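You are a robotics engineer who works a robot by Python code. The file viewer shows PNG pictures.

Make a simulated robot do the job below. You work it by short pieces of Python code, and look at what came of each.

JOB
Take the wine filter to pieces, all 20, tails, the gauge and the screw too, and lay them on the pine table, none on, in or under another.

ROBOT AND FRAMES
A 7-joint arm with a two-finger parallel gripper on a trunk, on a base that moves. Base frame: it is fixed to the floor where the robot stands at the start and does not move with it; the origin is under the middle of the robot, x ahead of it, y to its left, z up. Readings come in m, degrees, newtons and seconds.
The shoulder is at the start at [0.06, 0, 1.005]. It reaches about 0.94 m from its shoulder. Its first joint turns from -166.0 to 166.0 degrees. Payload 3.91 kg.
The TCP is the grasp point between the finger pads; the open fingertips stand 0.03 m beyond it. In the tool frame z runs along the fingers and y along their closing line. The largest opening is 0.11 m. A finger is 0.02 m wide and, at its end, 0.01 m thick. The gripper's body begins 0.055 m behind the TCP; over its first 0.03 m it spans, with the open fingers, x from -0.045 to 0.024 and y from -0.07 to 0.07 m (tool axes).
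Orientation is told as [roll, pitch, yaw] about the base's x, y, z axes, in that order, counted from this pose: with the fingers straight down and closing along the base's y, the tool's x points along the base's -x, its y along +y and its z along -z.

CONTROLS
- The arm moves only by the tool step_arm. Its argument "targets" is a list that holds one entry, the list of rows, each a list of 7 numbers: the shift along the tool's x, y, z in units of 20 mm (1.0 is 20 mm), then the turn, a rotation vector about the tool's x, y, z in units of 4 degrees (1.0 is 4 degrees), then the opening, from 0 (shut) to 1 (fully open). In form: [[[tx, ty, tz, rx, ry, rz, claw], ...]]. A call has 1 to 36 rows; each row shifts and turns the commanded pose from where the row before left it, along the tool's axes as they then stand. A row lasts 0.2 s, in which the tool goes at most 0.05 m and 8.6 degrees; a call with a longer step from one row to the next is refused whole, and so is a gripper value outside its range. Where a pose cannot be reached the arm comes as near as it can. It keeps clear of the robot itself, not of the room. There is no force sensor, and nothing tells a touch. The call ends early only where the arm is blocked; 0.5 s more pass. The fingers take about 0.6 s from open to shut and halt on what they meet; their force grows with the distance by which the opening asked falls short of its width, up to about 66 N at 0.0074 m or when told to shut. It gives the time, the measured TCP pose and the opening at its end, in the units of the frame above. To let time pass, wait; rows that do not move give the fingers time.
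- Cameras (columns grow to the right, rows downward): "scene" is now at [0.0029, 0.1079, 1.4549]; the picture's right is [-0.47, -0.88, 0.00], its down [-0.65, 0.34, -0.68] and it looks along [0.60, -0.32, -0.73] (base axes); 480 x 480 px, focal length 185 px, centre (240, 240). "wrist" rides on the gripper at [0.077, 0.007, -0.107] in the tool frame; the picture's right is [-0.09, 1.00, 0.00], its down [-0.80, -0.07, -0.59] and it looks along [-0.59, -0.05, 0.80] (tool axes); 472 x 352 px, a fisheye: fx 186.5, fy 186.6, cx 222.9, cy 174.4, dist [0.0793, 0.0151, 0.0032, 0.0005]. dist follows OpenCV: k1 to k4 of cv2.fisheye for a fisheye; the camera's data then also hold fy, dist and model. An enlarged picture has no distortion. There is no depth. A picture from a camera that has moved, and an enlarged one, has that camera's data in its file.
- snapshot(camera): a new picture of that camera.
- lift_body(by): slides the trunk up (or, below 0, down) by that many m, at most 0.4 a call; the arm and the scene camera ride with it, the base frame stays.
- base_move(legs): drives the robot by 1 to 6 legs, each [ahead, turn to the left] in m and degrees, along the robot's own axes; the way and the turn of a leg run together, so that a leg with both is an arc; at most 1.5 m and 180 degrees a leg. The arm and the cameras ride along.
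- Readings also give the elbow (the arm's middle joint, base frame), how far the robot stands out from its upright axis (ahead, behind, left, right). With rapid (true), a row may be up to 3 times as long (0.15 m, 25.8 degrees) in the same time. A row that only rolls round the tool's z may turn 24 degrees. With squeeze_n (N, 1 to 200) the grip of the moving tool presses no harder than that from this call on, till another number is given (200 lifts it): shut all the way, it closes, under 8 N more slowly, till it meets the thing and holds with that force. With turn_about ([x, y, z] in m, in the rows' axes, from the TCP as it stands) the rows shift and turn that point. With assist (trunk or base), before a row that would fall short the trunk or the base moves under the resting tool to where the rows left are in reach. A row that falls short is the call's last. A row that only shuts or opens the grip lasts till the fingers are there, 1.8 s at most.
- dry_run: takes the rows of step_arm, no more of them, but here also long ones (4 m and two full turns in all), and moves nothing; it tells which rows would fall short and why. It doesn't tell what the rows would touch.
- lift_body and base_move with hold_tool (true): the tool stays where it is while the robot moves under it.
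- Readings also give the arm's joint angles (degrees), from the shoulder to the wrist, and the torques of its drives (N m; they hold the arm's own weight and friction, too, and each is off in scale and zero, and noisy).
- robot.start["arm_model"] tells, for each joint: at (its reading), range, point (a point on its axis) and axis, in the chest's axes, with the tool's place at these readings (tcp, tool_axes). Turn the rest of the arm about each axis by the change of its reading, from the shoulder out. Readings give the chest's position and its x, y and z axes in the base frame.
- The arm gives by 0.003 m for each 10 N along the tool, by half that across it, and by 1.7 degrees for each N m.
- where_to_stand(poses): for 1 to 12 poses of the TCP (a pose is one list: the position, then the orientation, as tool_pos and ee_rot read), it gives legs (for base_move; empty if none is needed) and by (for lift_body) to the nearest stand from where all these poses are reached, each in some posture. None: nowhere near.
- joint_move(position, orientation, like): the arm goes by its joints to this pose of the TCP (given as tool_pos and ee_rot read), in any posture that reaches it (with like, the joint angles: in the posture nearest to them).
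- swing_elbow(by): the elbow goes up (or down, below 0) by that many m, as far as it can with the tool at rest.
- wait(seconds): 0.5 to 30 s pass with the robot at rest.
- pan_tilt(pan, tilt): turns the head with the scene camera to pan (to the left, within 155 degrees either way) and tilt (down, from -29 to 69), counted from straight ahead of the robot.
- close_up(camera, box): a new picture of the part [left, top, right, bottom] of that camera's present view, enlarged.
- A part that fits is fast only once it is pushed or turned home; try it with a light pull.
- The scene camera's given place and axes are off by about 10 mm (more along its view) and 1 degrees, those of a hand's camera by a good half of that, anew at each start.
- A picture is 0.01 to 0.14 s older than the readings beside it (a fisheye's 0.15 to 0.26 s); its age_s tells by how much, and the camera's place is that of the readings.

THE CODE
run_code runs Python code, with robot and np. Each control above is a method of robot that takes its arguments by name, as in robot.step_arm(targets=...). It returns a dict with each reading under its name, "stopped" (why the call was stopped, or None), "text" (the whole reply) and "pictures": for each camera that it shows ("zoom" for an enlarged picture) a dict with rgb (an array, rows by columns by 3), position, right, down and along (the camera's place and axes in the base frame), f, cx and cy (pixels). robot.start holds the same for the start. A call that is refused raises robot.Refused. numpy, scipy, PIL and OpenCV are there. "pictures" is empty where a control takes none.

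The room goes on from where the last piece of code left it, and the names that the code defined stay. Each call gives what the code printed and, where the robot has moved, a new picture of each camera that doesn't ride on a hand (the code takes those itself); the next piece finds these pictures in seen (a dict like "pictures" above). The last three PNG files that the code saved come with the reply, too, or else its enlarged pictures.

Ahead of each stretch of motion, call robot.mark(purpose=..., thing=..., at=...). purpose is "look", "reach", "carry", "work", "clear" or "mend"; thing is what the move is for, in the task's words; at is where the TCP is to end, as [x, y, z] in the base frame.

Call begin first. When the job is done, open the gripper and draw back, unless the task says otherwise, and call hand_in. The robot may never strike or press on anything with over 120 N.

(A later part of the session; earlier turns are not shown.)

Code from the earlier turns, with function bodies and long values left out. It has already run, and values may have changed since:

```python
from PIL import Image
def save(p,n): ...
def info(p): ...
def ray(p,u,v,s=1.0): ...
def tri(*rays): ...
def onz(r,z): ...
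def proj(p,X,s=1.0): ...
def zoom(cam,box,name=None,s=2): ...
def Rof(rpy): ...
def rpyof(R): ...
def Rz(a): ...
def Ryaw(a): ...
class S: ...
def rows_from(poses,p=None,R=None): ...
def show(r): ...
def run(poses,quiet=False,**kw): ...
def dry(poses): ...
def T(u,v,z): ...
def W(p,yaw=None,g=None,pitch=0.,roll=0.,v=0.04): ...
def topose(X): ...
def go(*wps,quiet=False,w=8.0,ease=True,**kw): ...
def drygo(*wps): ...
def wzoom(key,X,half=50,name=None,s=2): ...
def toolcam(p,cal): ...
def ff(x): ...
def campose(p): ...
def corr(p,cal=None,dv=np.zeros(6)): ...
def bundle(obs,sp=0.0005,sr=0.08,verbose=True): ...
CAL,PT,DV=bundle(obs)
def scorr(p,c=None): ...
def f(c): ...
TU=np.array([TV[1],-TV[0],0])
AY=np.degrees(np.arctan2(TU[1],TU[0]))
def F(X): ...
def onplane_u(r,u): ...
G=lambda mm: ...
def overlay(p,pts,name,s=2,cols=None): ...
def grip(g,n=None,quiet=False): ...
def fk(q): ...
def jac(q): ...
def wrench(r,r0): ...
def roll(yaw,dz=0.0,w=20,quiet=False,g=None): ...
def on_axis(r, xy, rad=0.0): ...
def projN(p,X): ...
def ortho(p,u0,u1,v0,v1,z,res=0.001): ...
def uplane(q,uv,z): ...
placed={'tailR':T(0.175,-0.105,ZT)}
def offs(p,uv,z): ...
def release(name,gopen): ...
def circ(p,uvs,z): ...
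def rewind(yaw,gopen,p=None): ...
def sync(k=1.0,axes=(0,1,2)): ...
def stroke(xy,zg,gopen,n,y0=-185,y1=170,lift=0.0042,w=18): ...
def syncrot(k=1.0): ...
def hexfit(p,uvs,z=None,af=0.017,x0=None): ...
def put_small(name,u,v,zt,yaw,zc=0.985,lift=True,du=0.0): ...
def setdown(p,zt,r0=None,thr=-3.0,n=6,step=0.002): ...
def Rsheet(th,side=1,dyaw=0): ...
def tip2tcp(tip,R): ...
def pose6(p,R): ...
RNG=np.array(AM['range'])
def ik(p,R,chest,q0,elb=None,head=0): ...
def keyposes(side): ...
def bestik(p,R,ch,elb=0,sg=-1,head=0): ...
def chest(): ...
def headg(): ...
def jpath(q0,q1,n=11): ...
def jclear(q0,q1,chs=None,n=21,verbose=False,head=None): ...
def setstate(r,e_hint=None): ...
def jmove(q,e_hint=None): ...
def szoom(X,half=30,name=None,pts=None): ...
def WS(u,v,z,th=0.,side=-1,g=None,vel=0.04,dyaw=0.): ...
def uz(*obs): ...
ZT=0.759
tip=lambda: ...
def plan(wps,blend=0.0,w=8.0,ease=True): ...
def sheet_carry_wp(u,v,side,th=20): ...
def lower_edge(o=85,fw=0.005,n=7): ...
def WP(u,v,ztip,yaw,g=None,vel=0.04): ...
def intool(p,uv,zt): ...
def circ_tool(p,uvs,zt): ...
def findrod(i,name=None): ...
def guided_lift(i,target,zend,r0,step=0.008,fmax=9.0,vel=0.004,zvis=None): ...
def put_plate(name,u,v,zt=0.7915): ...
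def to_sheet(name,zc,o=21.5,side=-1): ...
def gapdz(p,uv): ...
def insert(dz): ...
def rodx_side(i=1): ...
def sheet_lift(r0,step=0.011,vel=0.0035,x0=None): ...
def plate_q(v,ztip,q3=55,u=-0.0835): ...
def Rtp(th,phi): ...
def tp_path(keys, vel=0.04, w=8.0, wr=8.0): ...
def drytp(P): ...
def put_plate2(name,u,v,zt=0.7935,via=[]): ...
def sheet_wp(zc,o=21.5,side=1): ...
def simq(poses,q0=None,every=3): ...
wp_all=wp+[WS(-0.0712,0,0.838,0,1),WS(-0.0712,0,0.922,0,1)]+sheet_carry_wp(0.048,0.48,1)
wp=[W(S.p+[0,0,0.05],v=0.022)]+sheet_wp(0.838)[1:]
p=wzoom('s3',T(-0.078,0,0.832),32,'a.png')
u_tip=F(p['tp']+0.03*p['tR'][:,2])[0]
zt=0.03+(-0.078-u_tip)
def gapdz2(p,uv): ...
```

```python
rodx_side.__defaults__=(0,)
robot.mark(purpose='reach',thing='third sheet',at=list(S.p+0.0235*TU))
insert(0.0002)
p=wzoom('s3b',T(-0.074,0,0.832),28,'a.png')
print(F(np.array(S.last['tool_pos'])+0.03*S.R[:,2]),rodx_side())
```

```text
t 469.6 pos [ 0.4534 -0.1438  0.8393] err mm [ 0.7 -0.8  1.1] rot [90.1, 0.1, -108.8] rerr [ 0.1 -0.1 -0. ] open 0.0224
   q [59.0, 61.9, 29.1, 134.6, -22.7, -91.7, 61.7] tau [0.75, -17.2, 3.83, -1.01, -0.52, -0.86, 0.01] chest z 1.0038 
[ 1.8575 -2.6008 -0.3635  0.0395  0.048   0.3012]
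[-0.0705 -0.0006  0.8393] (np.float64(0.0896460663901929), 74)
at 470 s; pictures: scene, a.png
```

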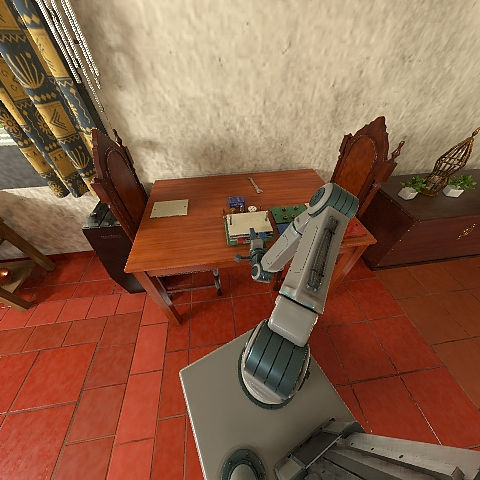

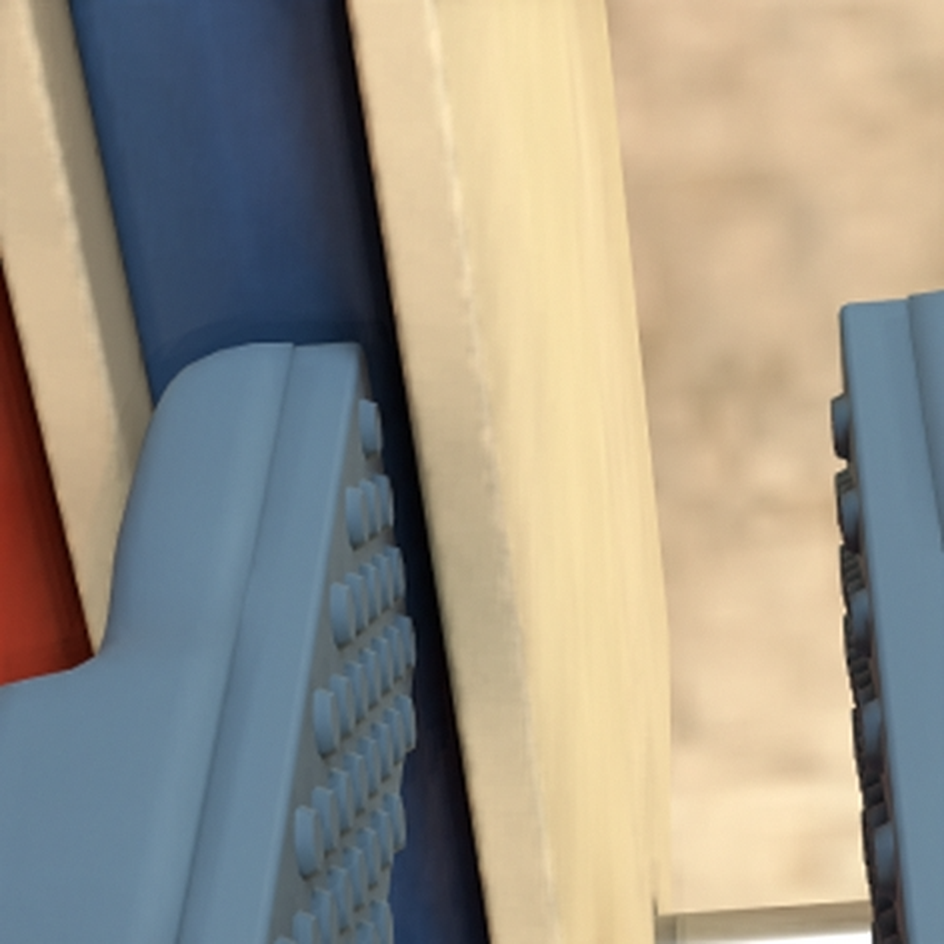

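```python
r0=grip(0,200)
p=wzoom('s3c',T(-0.074,0,0.838),32,'a.png')
if 0.0015<r0['opening']<0.0045:
    robot.mark(purpose='work',thing='third sheet',at=[S.p[0],S.p[1],0.922])
    print(sheet_lift(r0))
w=robot.snapshot(camera='wrist')['pictures']['wrist'];Image.fromarray(w['rgb']).resize((944,704)).save('b.png')
```

```text
t 470.2 pos [ 0.4534 -0.1439  0.839 ] err mm [ 0.7 -0.9  0.8] rot [90.0, 0.2, -108.8] rerr [ 0.2 -0.1 -0. ] open 0.0027
   q [59.1, 61.9, 29.1, 134.6, -22.7, -91.6, 61.7] tau [0.18, -18.34, 4.37, -0.27, -0.53, -1.0, -0.04] chest z 1.0038 
ref 0.08948530919952126 74
z 0.8492 err [2.1 0.6 1.4] rod -0.0 74 F [-0.1  0.3 -0.9] [90.0, 0.2, -108.8] 0.0027
z 0.8602 err [1.7 0.1 1.1] rod 0.98 69 F [ 1.2 -0.4 -1. ] [90.0, 0.1, -108.8] 0.0027
z 0.8712 err [1.3 0.6 1. ] rod -0.04 52 F [ 1.2 -0.8 -1.3] [90.0, 0.2, -108.8] 0.0027
z 0.8822 err [ 1.2 -0.3  2.1] rod -0.74 21 F [ 1.7 -0.9 -1.4] [90.0, 0.2, -108.8] 0.0027
z 0.8932 err [0.8 0.6 2.2] rod -0.14 16 F [ 3.7 -0.7 -2.7] [90.0, 0.1, -108.8] 0.0027
z 0.903 err [1.6 0.2 1.8] rod 0.16 44 F [ 4.  -2.  -2.2] [90.0, 0.2, -108.8] 0.0027
True
at 479 s; pictures: scene, a.png, b.png
```

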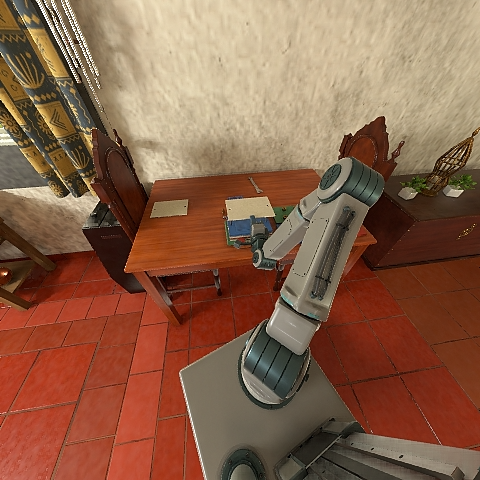

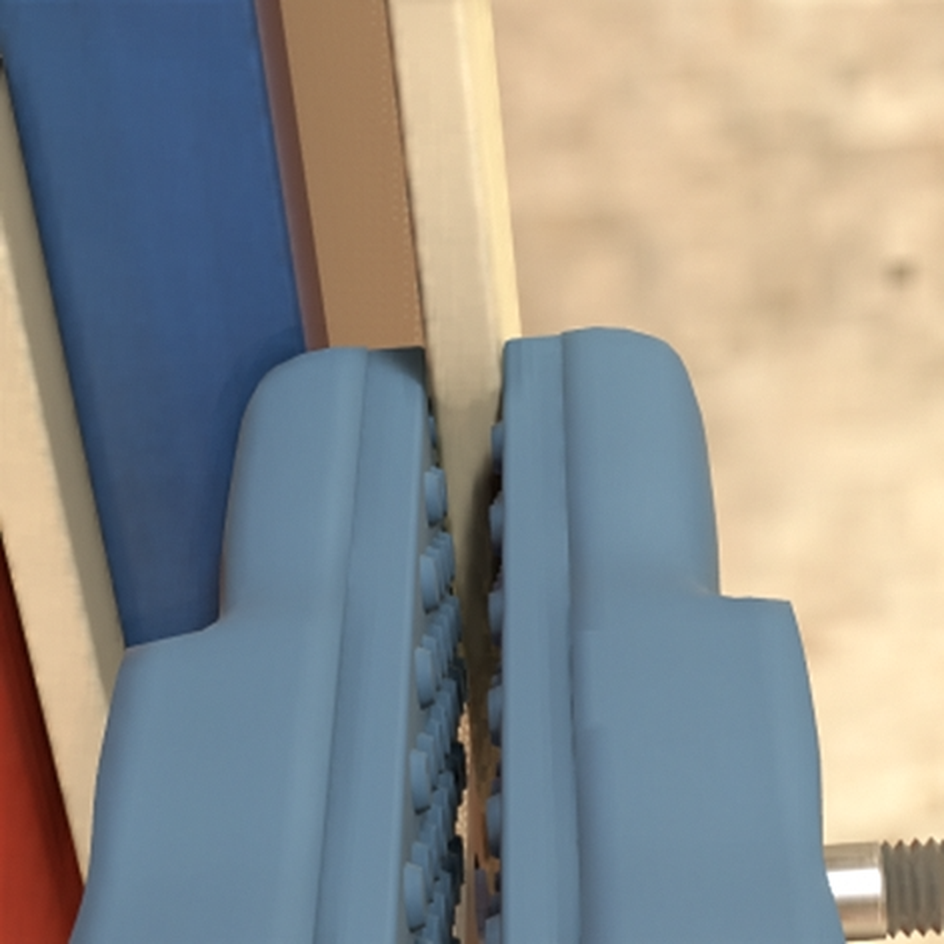

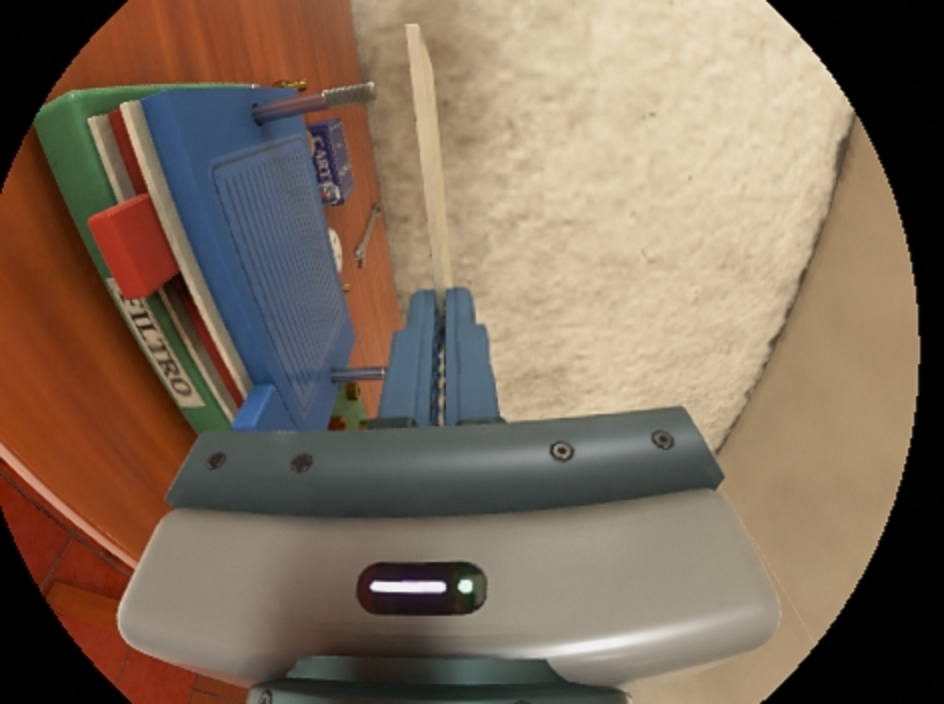

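```python
wp=sheet_carry_wp(0.048,0.478,1)
r=drygo(*wp)
if 'every row' in r['text']:
    robot.mark(purpose='carry',thing='third sheet',at=list(wp[-1]['p']))
    r=go(*wp,ease=2)
w=robot.snapshot(camera='wrist')['pictures']['wrist'];Image.fromarray(w['rgb']).resize((944,704)).save('a.png')
p=szoom(T(0.13,0.46,0.77),45,'b.png')
```

```text
every row is in reach
t 484.4 pos [0.7216 0.2704 0.8232] err mm [ 0.3 -0.2  1. ] rot [70.0, 0.0, -108.7] rerr [0.  0.  0.1] open 0.0027
   q [5.0, 78.0, 54.2, 77.3, 35.8, -72.7, 27.3] tau [0.34, -25.03, 7.22, -4.18, -0.93, -0.48, -0.06] chest z 1.0023
at 484 s; pictures: scene, a.png, b.png
```

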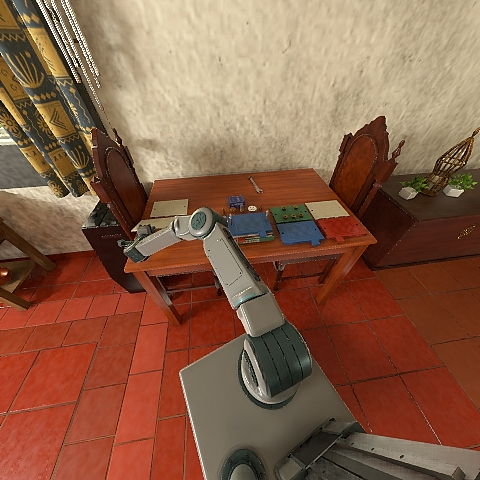

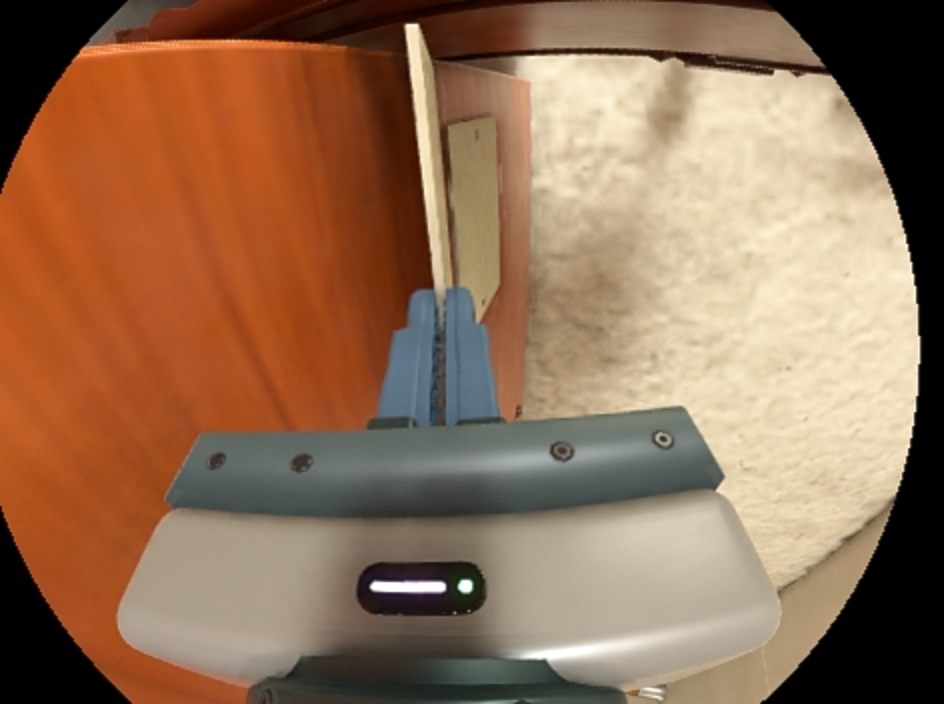

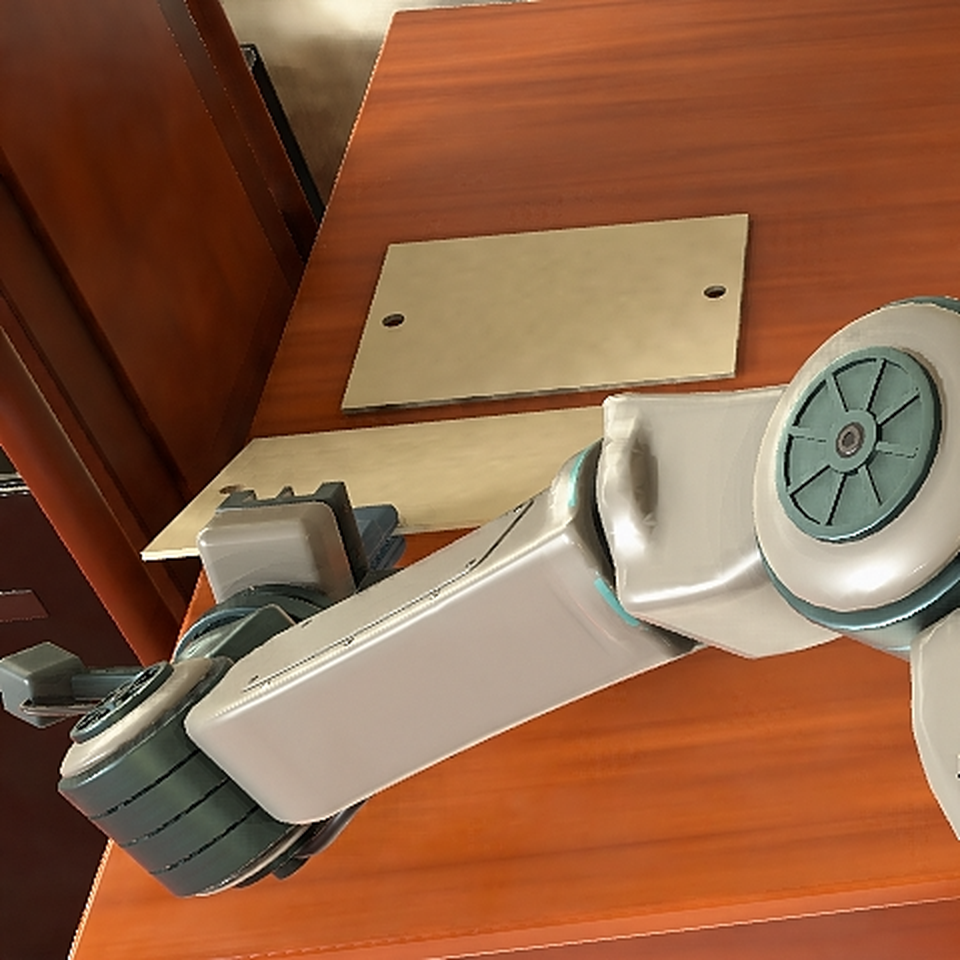

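```python
robot.mark(purpose='clear',thing='third sheet',at=list(S.p))
r=lower_edge(84,0.0)
w=robot.snapshot(camera='wrist')['pictures']['wrist'];Image.fromarray(w['rgb']).resize((944,704)).save('a.png')
p=szoom(T(0.13,0.46,0.77),45,'b.png')
```

```text
t 486.3 pos [0.7219 0.2703 0.8232] err mm [ 0.6 -0.3  1. ] rot [69.9, -0.1, -108.7] rerr [-0.1  0.1  0.1] open 0.0835
   q [5.0, 78.0, 54.2, 77.2, 35.9, -72.6, 27.2] tau [-0.05, -24.25, 6.92, -4.37, -0.95, -0.48, -0.01] chest z 1.0025
at 486 s; pictures: scene, a.png, b.png
```

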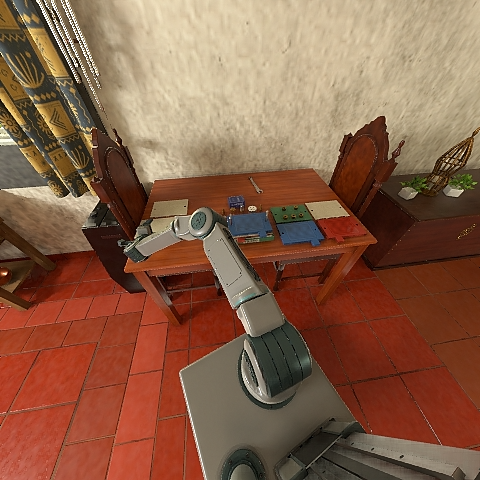

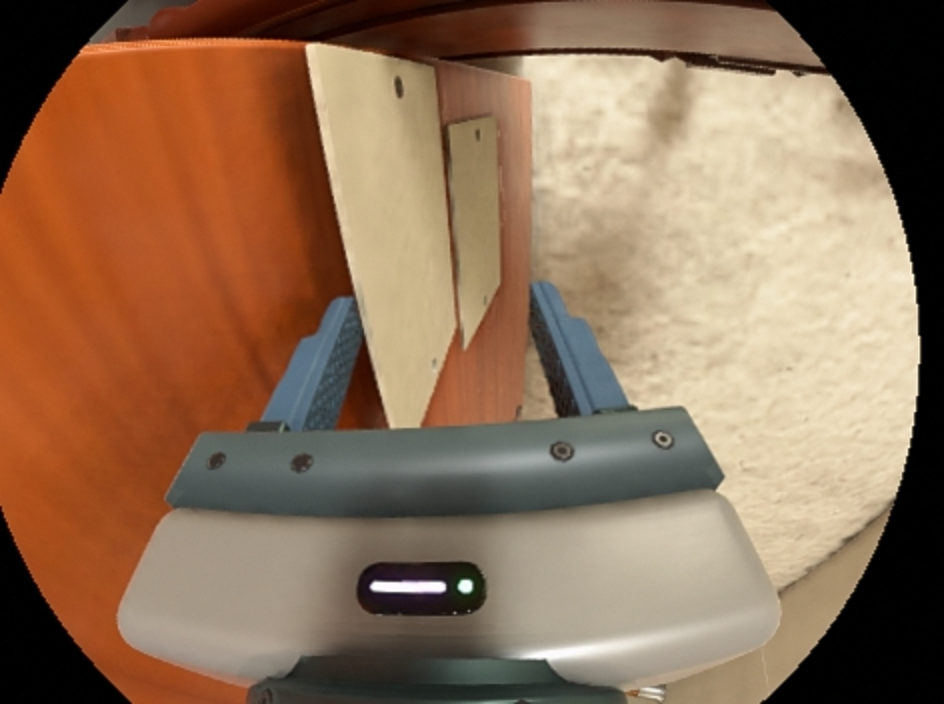

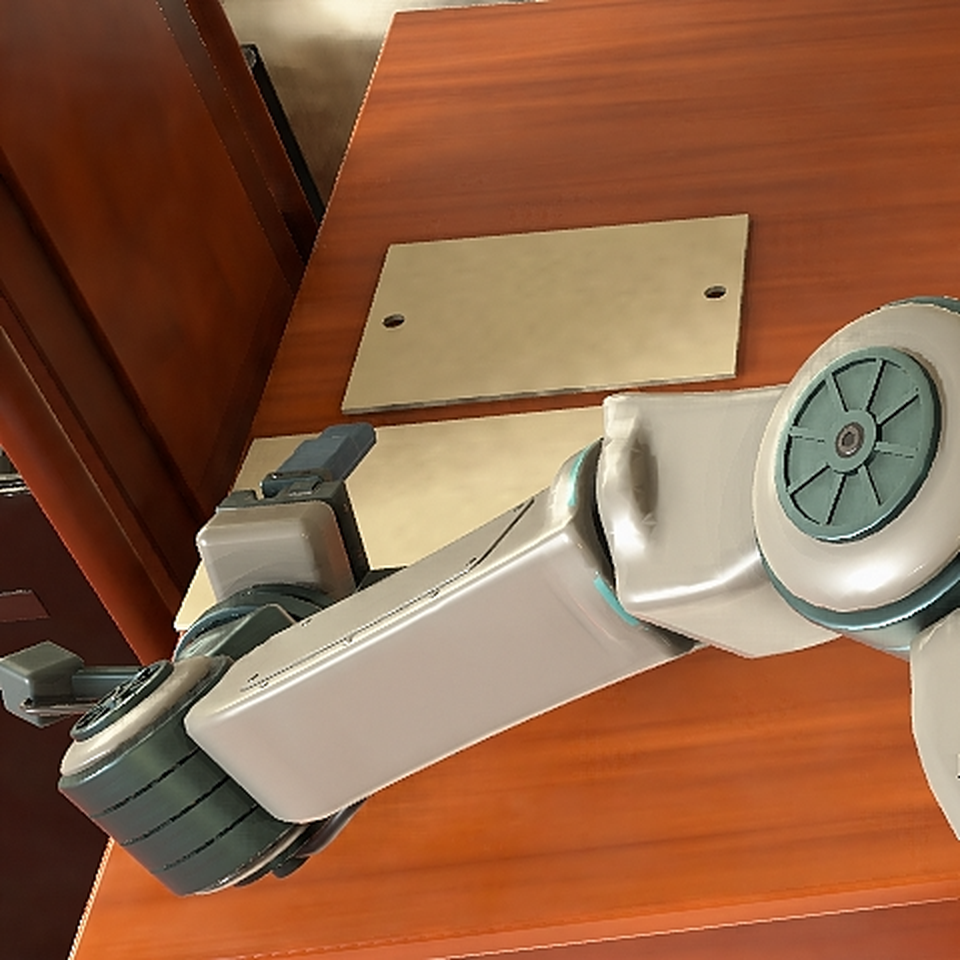

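```python
p=wzoom('s3d',T(0.035,0.478,0.77),40,'a.png')
w=p['full'];w['tp']=p['tp'];q=corr(w)
for z in (0.763,0.770,0.777):
    print(z,[np.round(F(onz(ray(q,*uv,2),z))[:2],4) for uv in [(310,44),(393,425),(434,67),(455,328),(398,87),(434,363)]])
print([np.round(F(onz(ray(q,*uv,2),0.763))[:2],4) for uv in [(448,125),(465,348),(495,117),(499,287)]])
print([np.round(F(onz(ray(q,*uv,2),0.759))[:2],4) for uv in [(150,42),(300,43),(470,65)]])
```

```text
0.763 [array([0.0596, 0.5881]), array([0.0594, 0.3788]), array([0.188 , 0.5824]), array([0.1826, 0.3744]), array([0.131 , 0.5692]), array([0.1315, 0.3744])]
0.77 [array([0.0504, 0.5861]), array([0.0502, 0.3909]), array([0.1701, 0.5808]), array([0.1651, 0.3869]), array([0.1169, 0.5684]), array([0.1174, 0.3869])]
0.777 [array([0.0412, 0.584 ]), array([0.041 , 0.4031]), array([0.1522, 0.5791]), array([0.1476, 0.3993]), array([0.1029, 0.5676]), array([0.1033, 0.3993])]
[array([0.2054, 0.5413]), array([0.2048, 0.3361]), array([0.3546, 0.5388]), array([0.3504, 0.3302])]
[array([-0.0057,  0.5899]), array([0.0586, 0.5895]), array([0.2861, 0.5897])]
at 486 s; pictures: a.png
```

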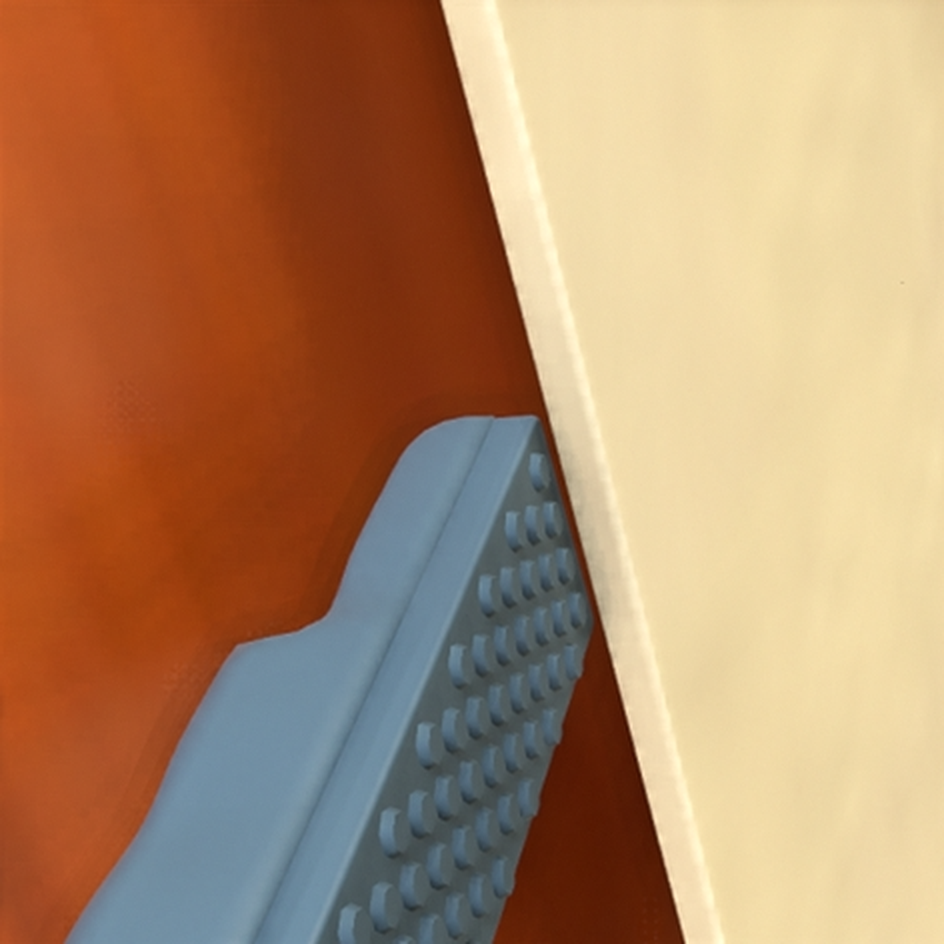

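```python
def to_plate_wp(vt,ztop,o=48):
    t0=tip();em=[38,0,AY-135]
    return [WS(t0[0]-0.018,t0[1],t0[2]-0.001,20,1,g=G(88),vel=0.005),WS(t0[0]-0.04,t0[1]-0.01,t0[2]+0.035,24,1,g=G(75),vel=0.025),
        W(tip2tcp(T(-0.075,0.2,0.905),Rof(em)),em[2],G(o),roll=em[0]),
        WP(-0.084,vt,ztop+0.04,AY-180),WP(-0.084,vt,ztop+0.008,AY-180,vel=0.014)]
wp=to_plate_wp(-0.0523,0.827)
q=simq(topose(plan(wp)),every=3);r=drygo(*wp)
```

```text
0 [0.046 0.478 0.812] [  5.  78.  54.  78.  36. -73.  27.] 0.0
3 [0.03  0.478 0.813] [  5.  77.  54.  81.  36. -75.  29.] 0.0
6 [-0.004  0.425  0.856] [  9.  65.  54.  91.  54. -77.  30.] 0.0
9 [-0.04   0.306  0.881] [ 18.  53.  54. 100.  79. -78.  35.] 0.0
12 [-0.075  0.193  0.903] [ 30.  43.  54. 104. 101. -73.  35.] 0.0
15 [-0.082  0.088  0.887] [ 45.  42.  54. 103. 118. -66.  30.] 0.0
18 [-0.084 -0.013  0.872] [ 61.  45.  54.  98. 132. -62.  23.] 0.0
21 [-0.084 -0.052  0.842] [ 67.  49.  54.  96. 134. -59.  22.] 0.0
22 [-0.084 -0.052  0.835] [ 67.  50.  54.  96. 133. -59.  23.] 0.0
every row is in reach
at 486 s; pictures: scene
```

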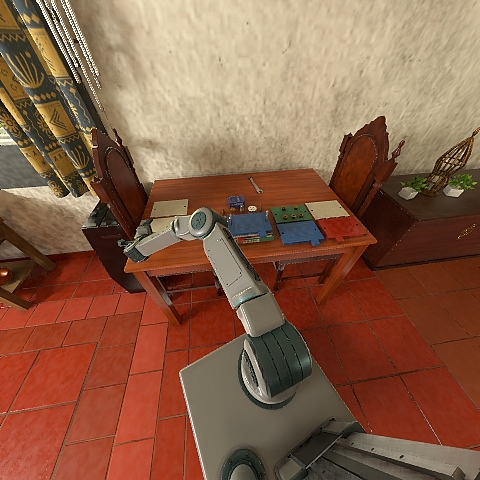

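```python
robot.mark(purpose='reach',thing='blue plate (lower)',at=list(T(-0.084,-0.0523,0.8465)))
r=go(*wp);ra=r
p=wzoom('p3a',T(-0.075,-0.0523,0.827),45,'a.png')
s=szoom(T(0.13,0.46,0.77),45,'b.png')
b=findrod(1);print(b)
```

```text
t 491.3 pos [ 0.4532 -0.1996  0.8669] err mm [ 0.8 -1.5  1.9] rot [0.2, 0.0, 161.5] rerr [-0.2  0.1  0.3] open 0.0484
   q [76.8, 74.8, 84.9, 96.5, 104.5, -83.6, 37.0] tau [-0.29, -19.47, 8.83, -2.26, -0.08, 0.12, -0.02] chest z 1.0071 
(np.float64(0.00012852662447060712), array([0.0816, 0.0368, 0.0037]))
at 491 s; pictures: scene, a.png, b.png
```

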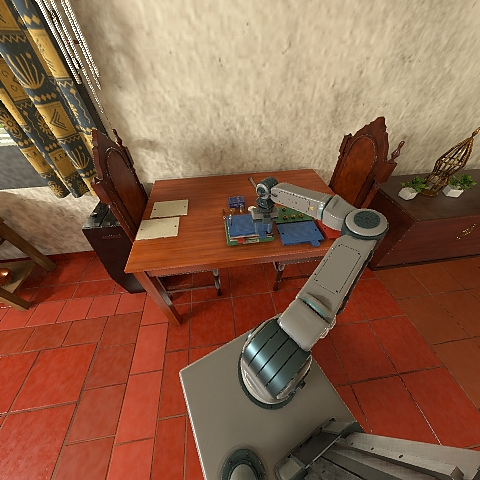

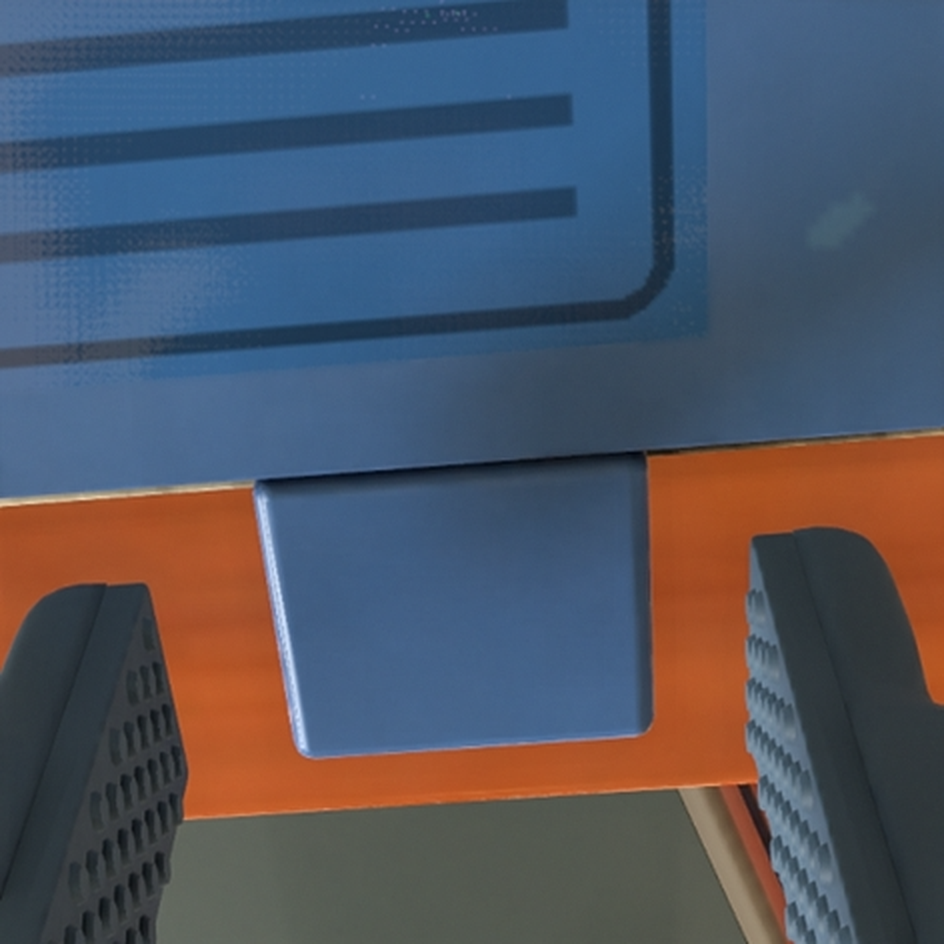

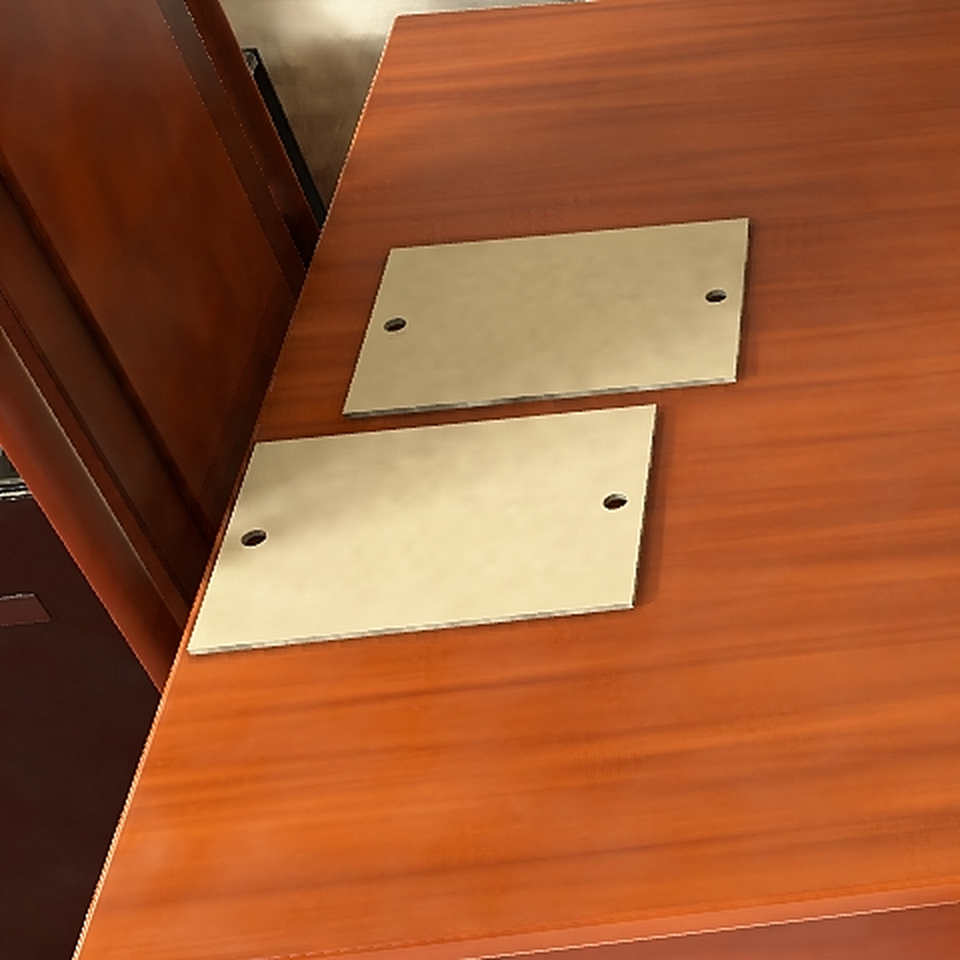

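```python
placed['sheet3']=T(0.113,0.478,ZT)
tp=0.5*(campose(p)[0]+p['tp']);zt=tp[2]-0.827;print(F(tp),zt,S.last['elbow'] if 'elbow' in S.last else [k for k in S.last])
print([np.round(intool(p,uv,zt)[:2],4) for uv in [(255,481),(647,453),(300,757),(653,733),(0,498),(943,432)]])
q=corr(s) if False else scorr(s)
print([np.round(F(onz(ray(q,*uv,2),0.763))[:2],4) for uv in [(188,650),(633,605),(657,404),(256,443),(343,412),(736,379),(748,218),(391,248)]])
```

```text
[-0.0829 -0.0524  0.8667] 0.039655672604988146 [0.1081, -0.273, 1.1046]
[array([ 0.0139, -0.0161]), array([0.0136, 0.0173]), array([-0.0144, -0.0163]), array([-0.0146,  0.017 ]), array([ 0.0142, -0.0382]), array([0.0133, 0.042 ])]
[array([0.0358, 0.5894]), array([0.0327, 0.3764]), array([0.1904, 0.3769]), array([0.1922, 0.5902]), array([0.2117, 0.5481]), array([0.2055, 0.3349]), array([0.3636, 0.3357]), array([0.3677, 0.5483])]
at 491 s; pictures: none, as the robot has not moved
```

```python
r=go(W(T(-0.0832,-0.0523,0.8458),v=0.007));print(np.round(wrench(r,ra),1))
r0=grip(0,200)
p2=wzoom('c2',T(-0.0,-0.09,0.835),36,'b.png')
p=wzoom('p3b',T(-0.08,-0.0523,0.82),45,'a.png')
b=findrod(1);print(b)
```

```text
t 492.4 pos [ 0.4539 -0.1994  0.8475] err mm [ 0.8 -1.1  1.7] rot [0.2, 0.0, 161.5] rerr [-0.2  0.1  0.3] open 0.0484
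   q [76.6, 76.4, 83.9, 96.6, 102.8, -82.7, 37.3] tau [0.15, -19.97, 9.01, -2.29, -0.05, 0.04, -0.03] chest z 1.0051 
[-0.8 -0.3  1.   0.1 -0.1  0. ]
t 493.3 pos [ 0.4534 -0.1995  0.8475] err mm [ 0.3 -1.2  1.7] rot [0.2, 0.0, 161.5] rerr [-0.2  0.1  0.3] open 0.0342
   q [76.7, 76.3, 83.8, 96.7, 102.8, -82.6, 37.3] tau [0.05, -19.72, 9.04, -2.47, -0.04, 0.12, -0.05] chest z 1.0051 
(np.float64(0.0001161713470656427), array([0.0812, 0.0376, 0.0039]))
at 493 s; pictures: scene, b.png, a.png
```

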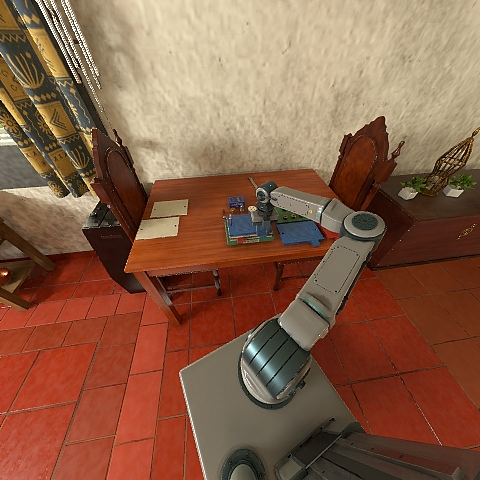

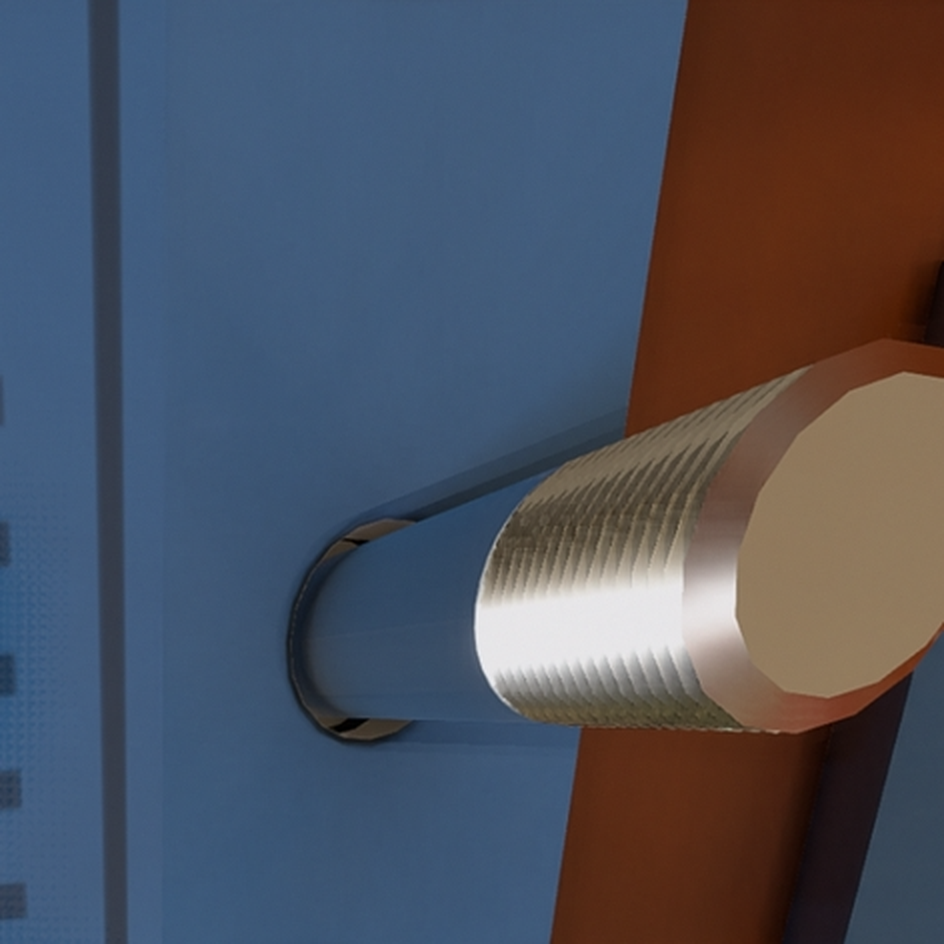

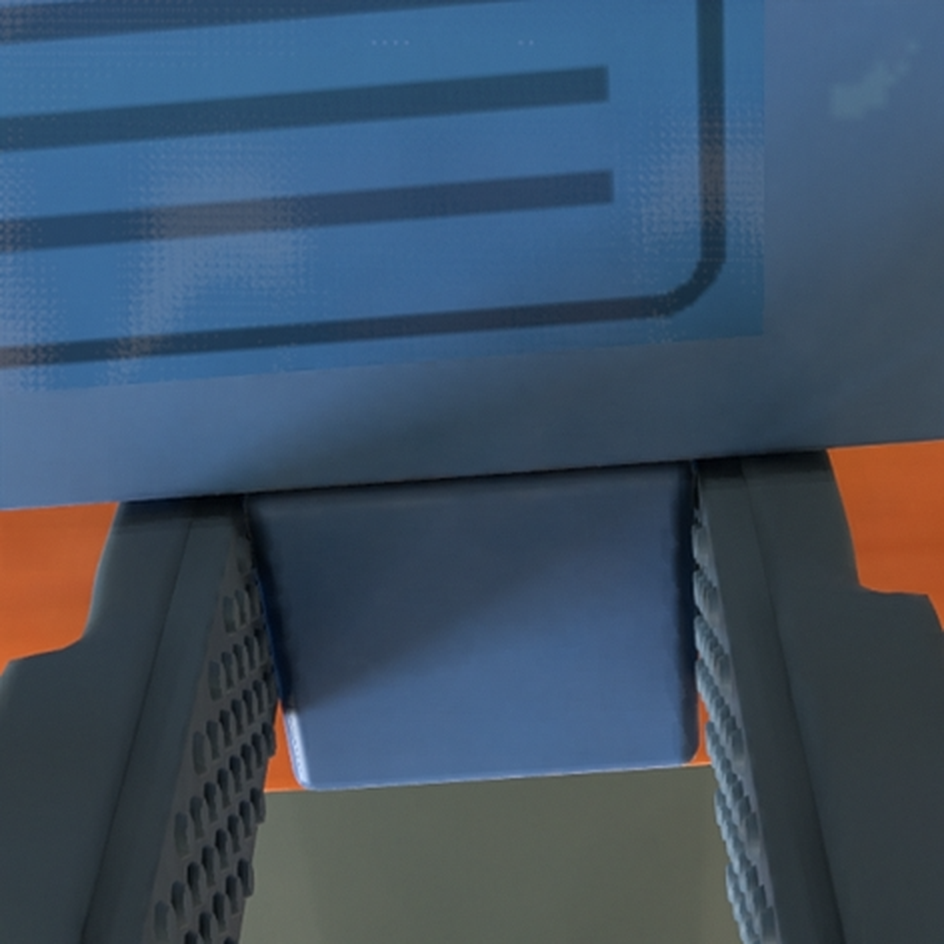

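```python
h=circ_tool(p2,[(412,519),(380,519),(345,535),(315,565),(294,610),(288,655),(298,700),(320,730),(348,742),(385,737),(410,722)],0.0200);print(h)
target=h[:2]
robot.mark(purpose='work',thing='blue plate (lower)',at=list(T(-0.0835,-0.0523,0.95)))
ok=guided_lift(1,target,0.934,r0,step=0.008,vel=0.0033,zvis=0.915);print(ok)
p2=wzoom('c2',T(-0.0,-0.09,0.90),50,'b.png')
```

```text
[0.0811 0.0375 0.0061]
z 0.8538 ez 3.0 rod err mm [0.08 0.02] F [-1.2 -0.7  1.7] rot [0.4, -0.4, 161.5] open 0.0342
z 0.8618 ez 1.6 rod err mm [-0.01  0.95] F [0.3 0.3 1.4] rot [0.2, -0.1, 161.5] open 0.0342
z 0.8698 ez 1.3 rod err mm [-0.22 -0.82] F [-0.5 -0.2  2.6] rot [0.2, -0.1, 161.5] open 0.0342
z 0.8778 ez 1.5 rod err mm [0.51 1.36] F [-0.  -0.6  2.9] rot [0.2, -0.1, 161.5] open 0.0342
z 0.8858 ez 0.7 rod err mm [-0.3  -0.12] F [-0.6 -0.8  3.3] rot [0.1, -0.1, 161.6] open 0.0342
z 0.8938 ez 1.2 rod err mm [-0.18 -0.65] F [ 1.  -0.4  2.5] rot [0.2, -0.1, 161.5] open 0.0342
z 0.9018 ez 1.6 rod err mm [0.59 0.39] F [ 0.7 -0.5  2.4] rot [0.2, -0.1, 161.6] open 0.0342
z 0.9098 ez 1.4 rod err mm [ 0.16 -0.3 ] F [ 0.4 -0.9  2.8] rot [0.2, -0.1, 161.5] open 0.0342
z 0.9178 ez 0.8 rod err mm [-0.47 -0.23] F [ 1.5 -0.8  2.7] rot [0.2, -0.1, 161.5] open 0.0342
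z 0.9258 ez 0.9  F [ 1.  -1.2  2.6] rot [0.2, -0.1, 161.5] open 0.0342
z 0.9338 ez 1.3  F [ 1.2 -1.4  2.4] rot [0.2, -0.1, 161.5] open 0.0342
z 0.934 ez 0.8  F [ 1.3 -1.   1.8] rot [0.2, -0.1, 161.5] open 0.0342
True
at 507 s; pictures: scene, b.png
```

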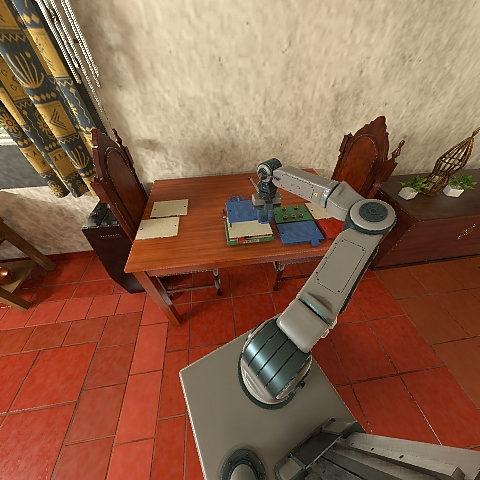

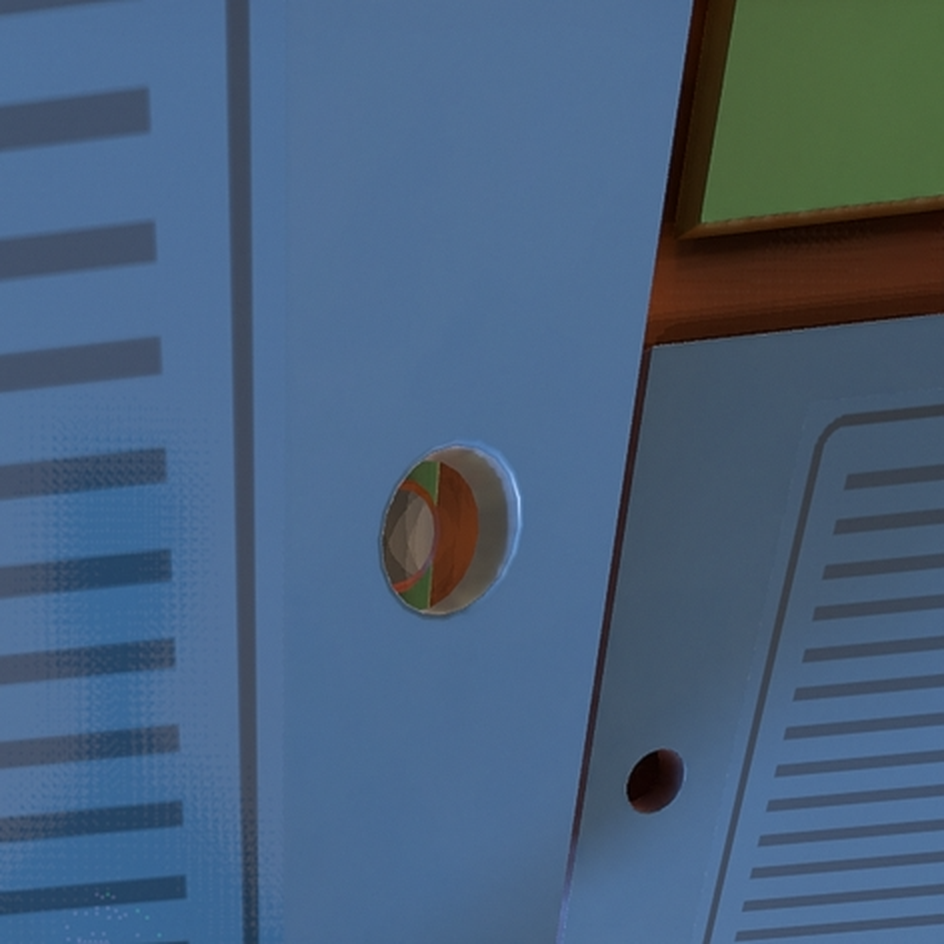

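```python
u_,v_,zt=-0.133,0.423,0.7935
wp=[W([S.p[0],S.p[1],0.953],v=0.012),W(T(u_,v_,0.952),v=0.03),W(T(u_,v_,zt+0.02),v=0.025),W(T(u_,v_,zt+0.005),v=0.008)]
print(S.last['joint angles'],S.last['elbow'])
q=simq(topose(plan(wp)),every=3);r=drygo(*wp)
```

```text
[77.0, 69.6, 89.6, 93.2, 110.3, -88.6, 34.8] [0.1071, -0.2594, 1.1369]
0 [-0.083 -0.053  0.91 ] [ 77.  69.  90.  93. 111. -89.  35.] 0.0
3 [-0.089  0.004  0.923] [ 73.  66.  90.  96. 114. -87.  41.] 0.0
6 [-0.098  0.093  0.923] [ 65.  65.  90.  98. 115. -86.  52.] 0.0
9 [-0.108  0.183  0.923] [ 54.  65.  90.  97. 114. -87.  62.] 0.0
12 [-0.117  0.272  0.922] [ 42.  67.  90.  92. 113. -89.  69.] 0.0
15 [-0.127  0.361  0.922] [ 29.  70.  90.  84. 110. -92.  75.] 0.0
18 [-0.133  0.423  0.899] [ 20.  74.  90.  78. 105. -93.  77.] 0.0
21 [-0.133  0.423  0.824] [ 21.  83.  90.  81.  97. -91.  80.] 0.0
24 [-0.133  0.423  0.772] [ 21.  89.  90.  82.  91. -90.  80.] 0.0
25 [-0.133  0.423  0.768] [ 21.  90.  90.  82.  90. -90.  80.] 0.0
every row is in reach
at 507 s; pictures: scene
```

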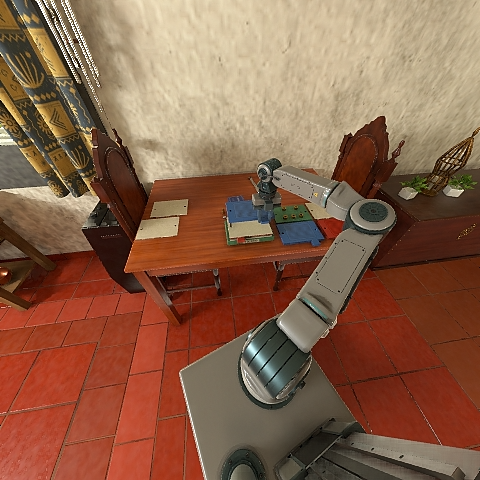

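```python
print(put_plate2('blue plate (lower)',-0.133,0.423))
w=robot.snapshot(camera='wrist')['pictures']['wrist'];Image.fromarray(w['rgb']).resize((944,704)).save('a.png')
s=szoom(T(-0.02,0.46,0.77),45,'b.png')
```

```text
every row is in reach
t 512.5 pos [0.5581 0.2681 0.7978] err mm [-0.8  0.4 -0.7] rot [0.1, 0.1, 161.4] rerr [-0.1 -0.1  0.2] open 0.0342
   q [18.9, 77.7, 74.3, 81.6, 104.7, -76.7, 78.3] tau [-0.1, -23.42, 9.34, -3.05, -0.21, 0.23, -0.04] chest z 1.0037 
True
at 513 s; pictures: scene, a.png, b.png
```

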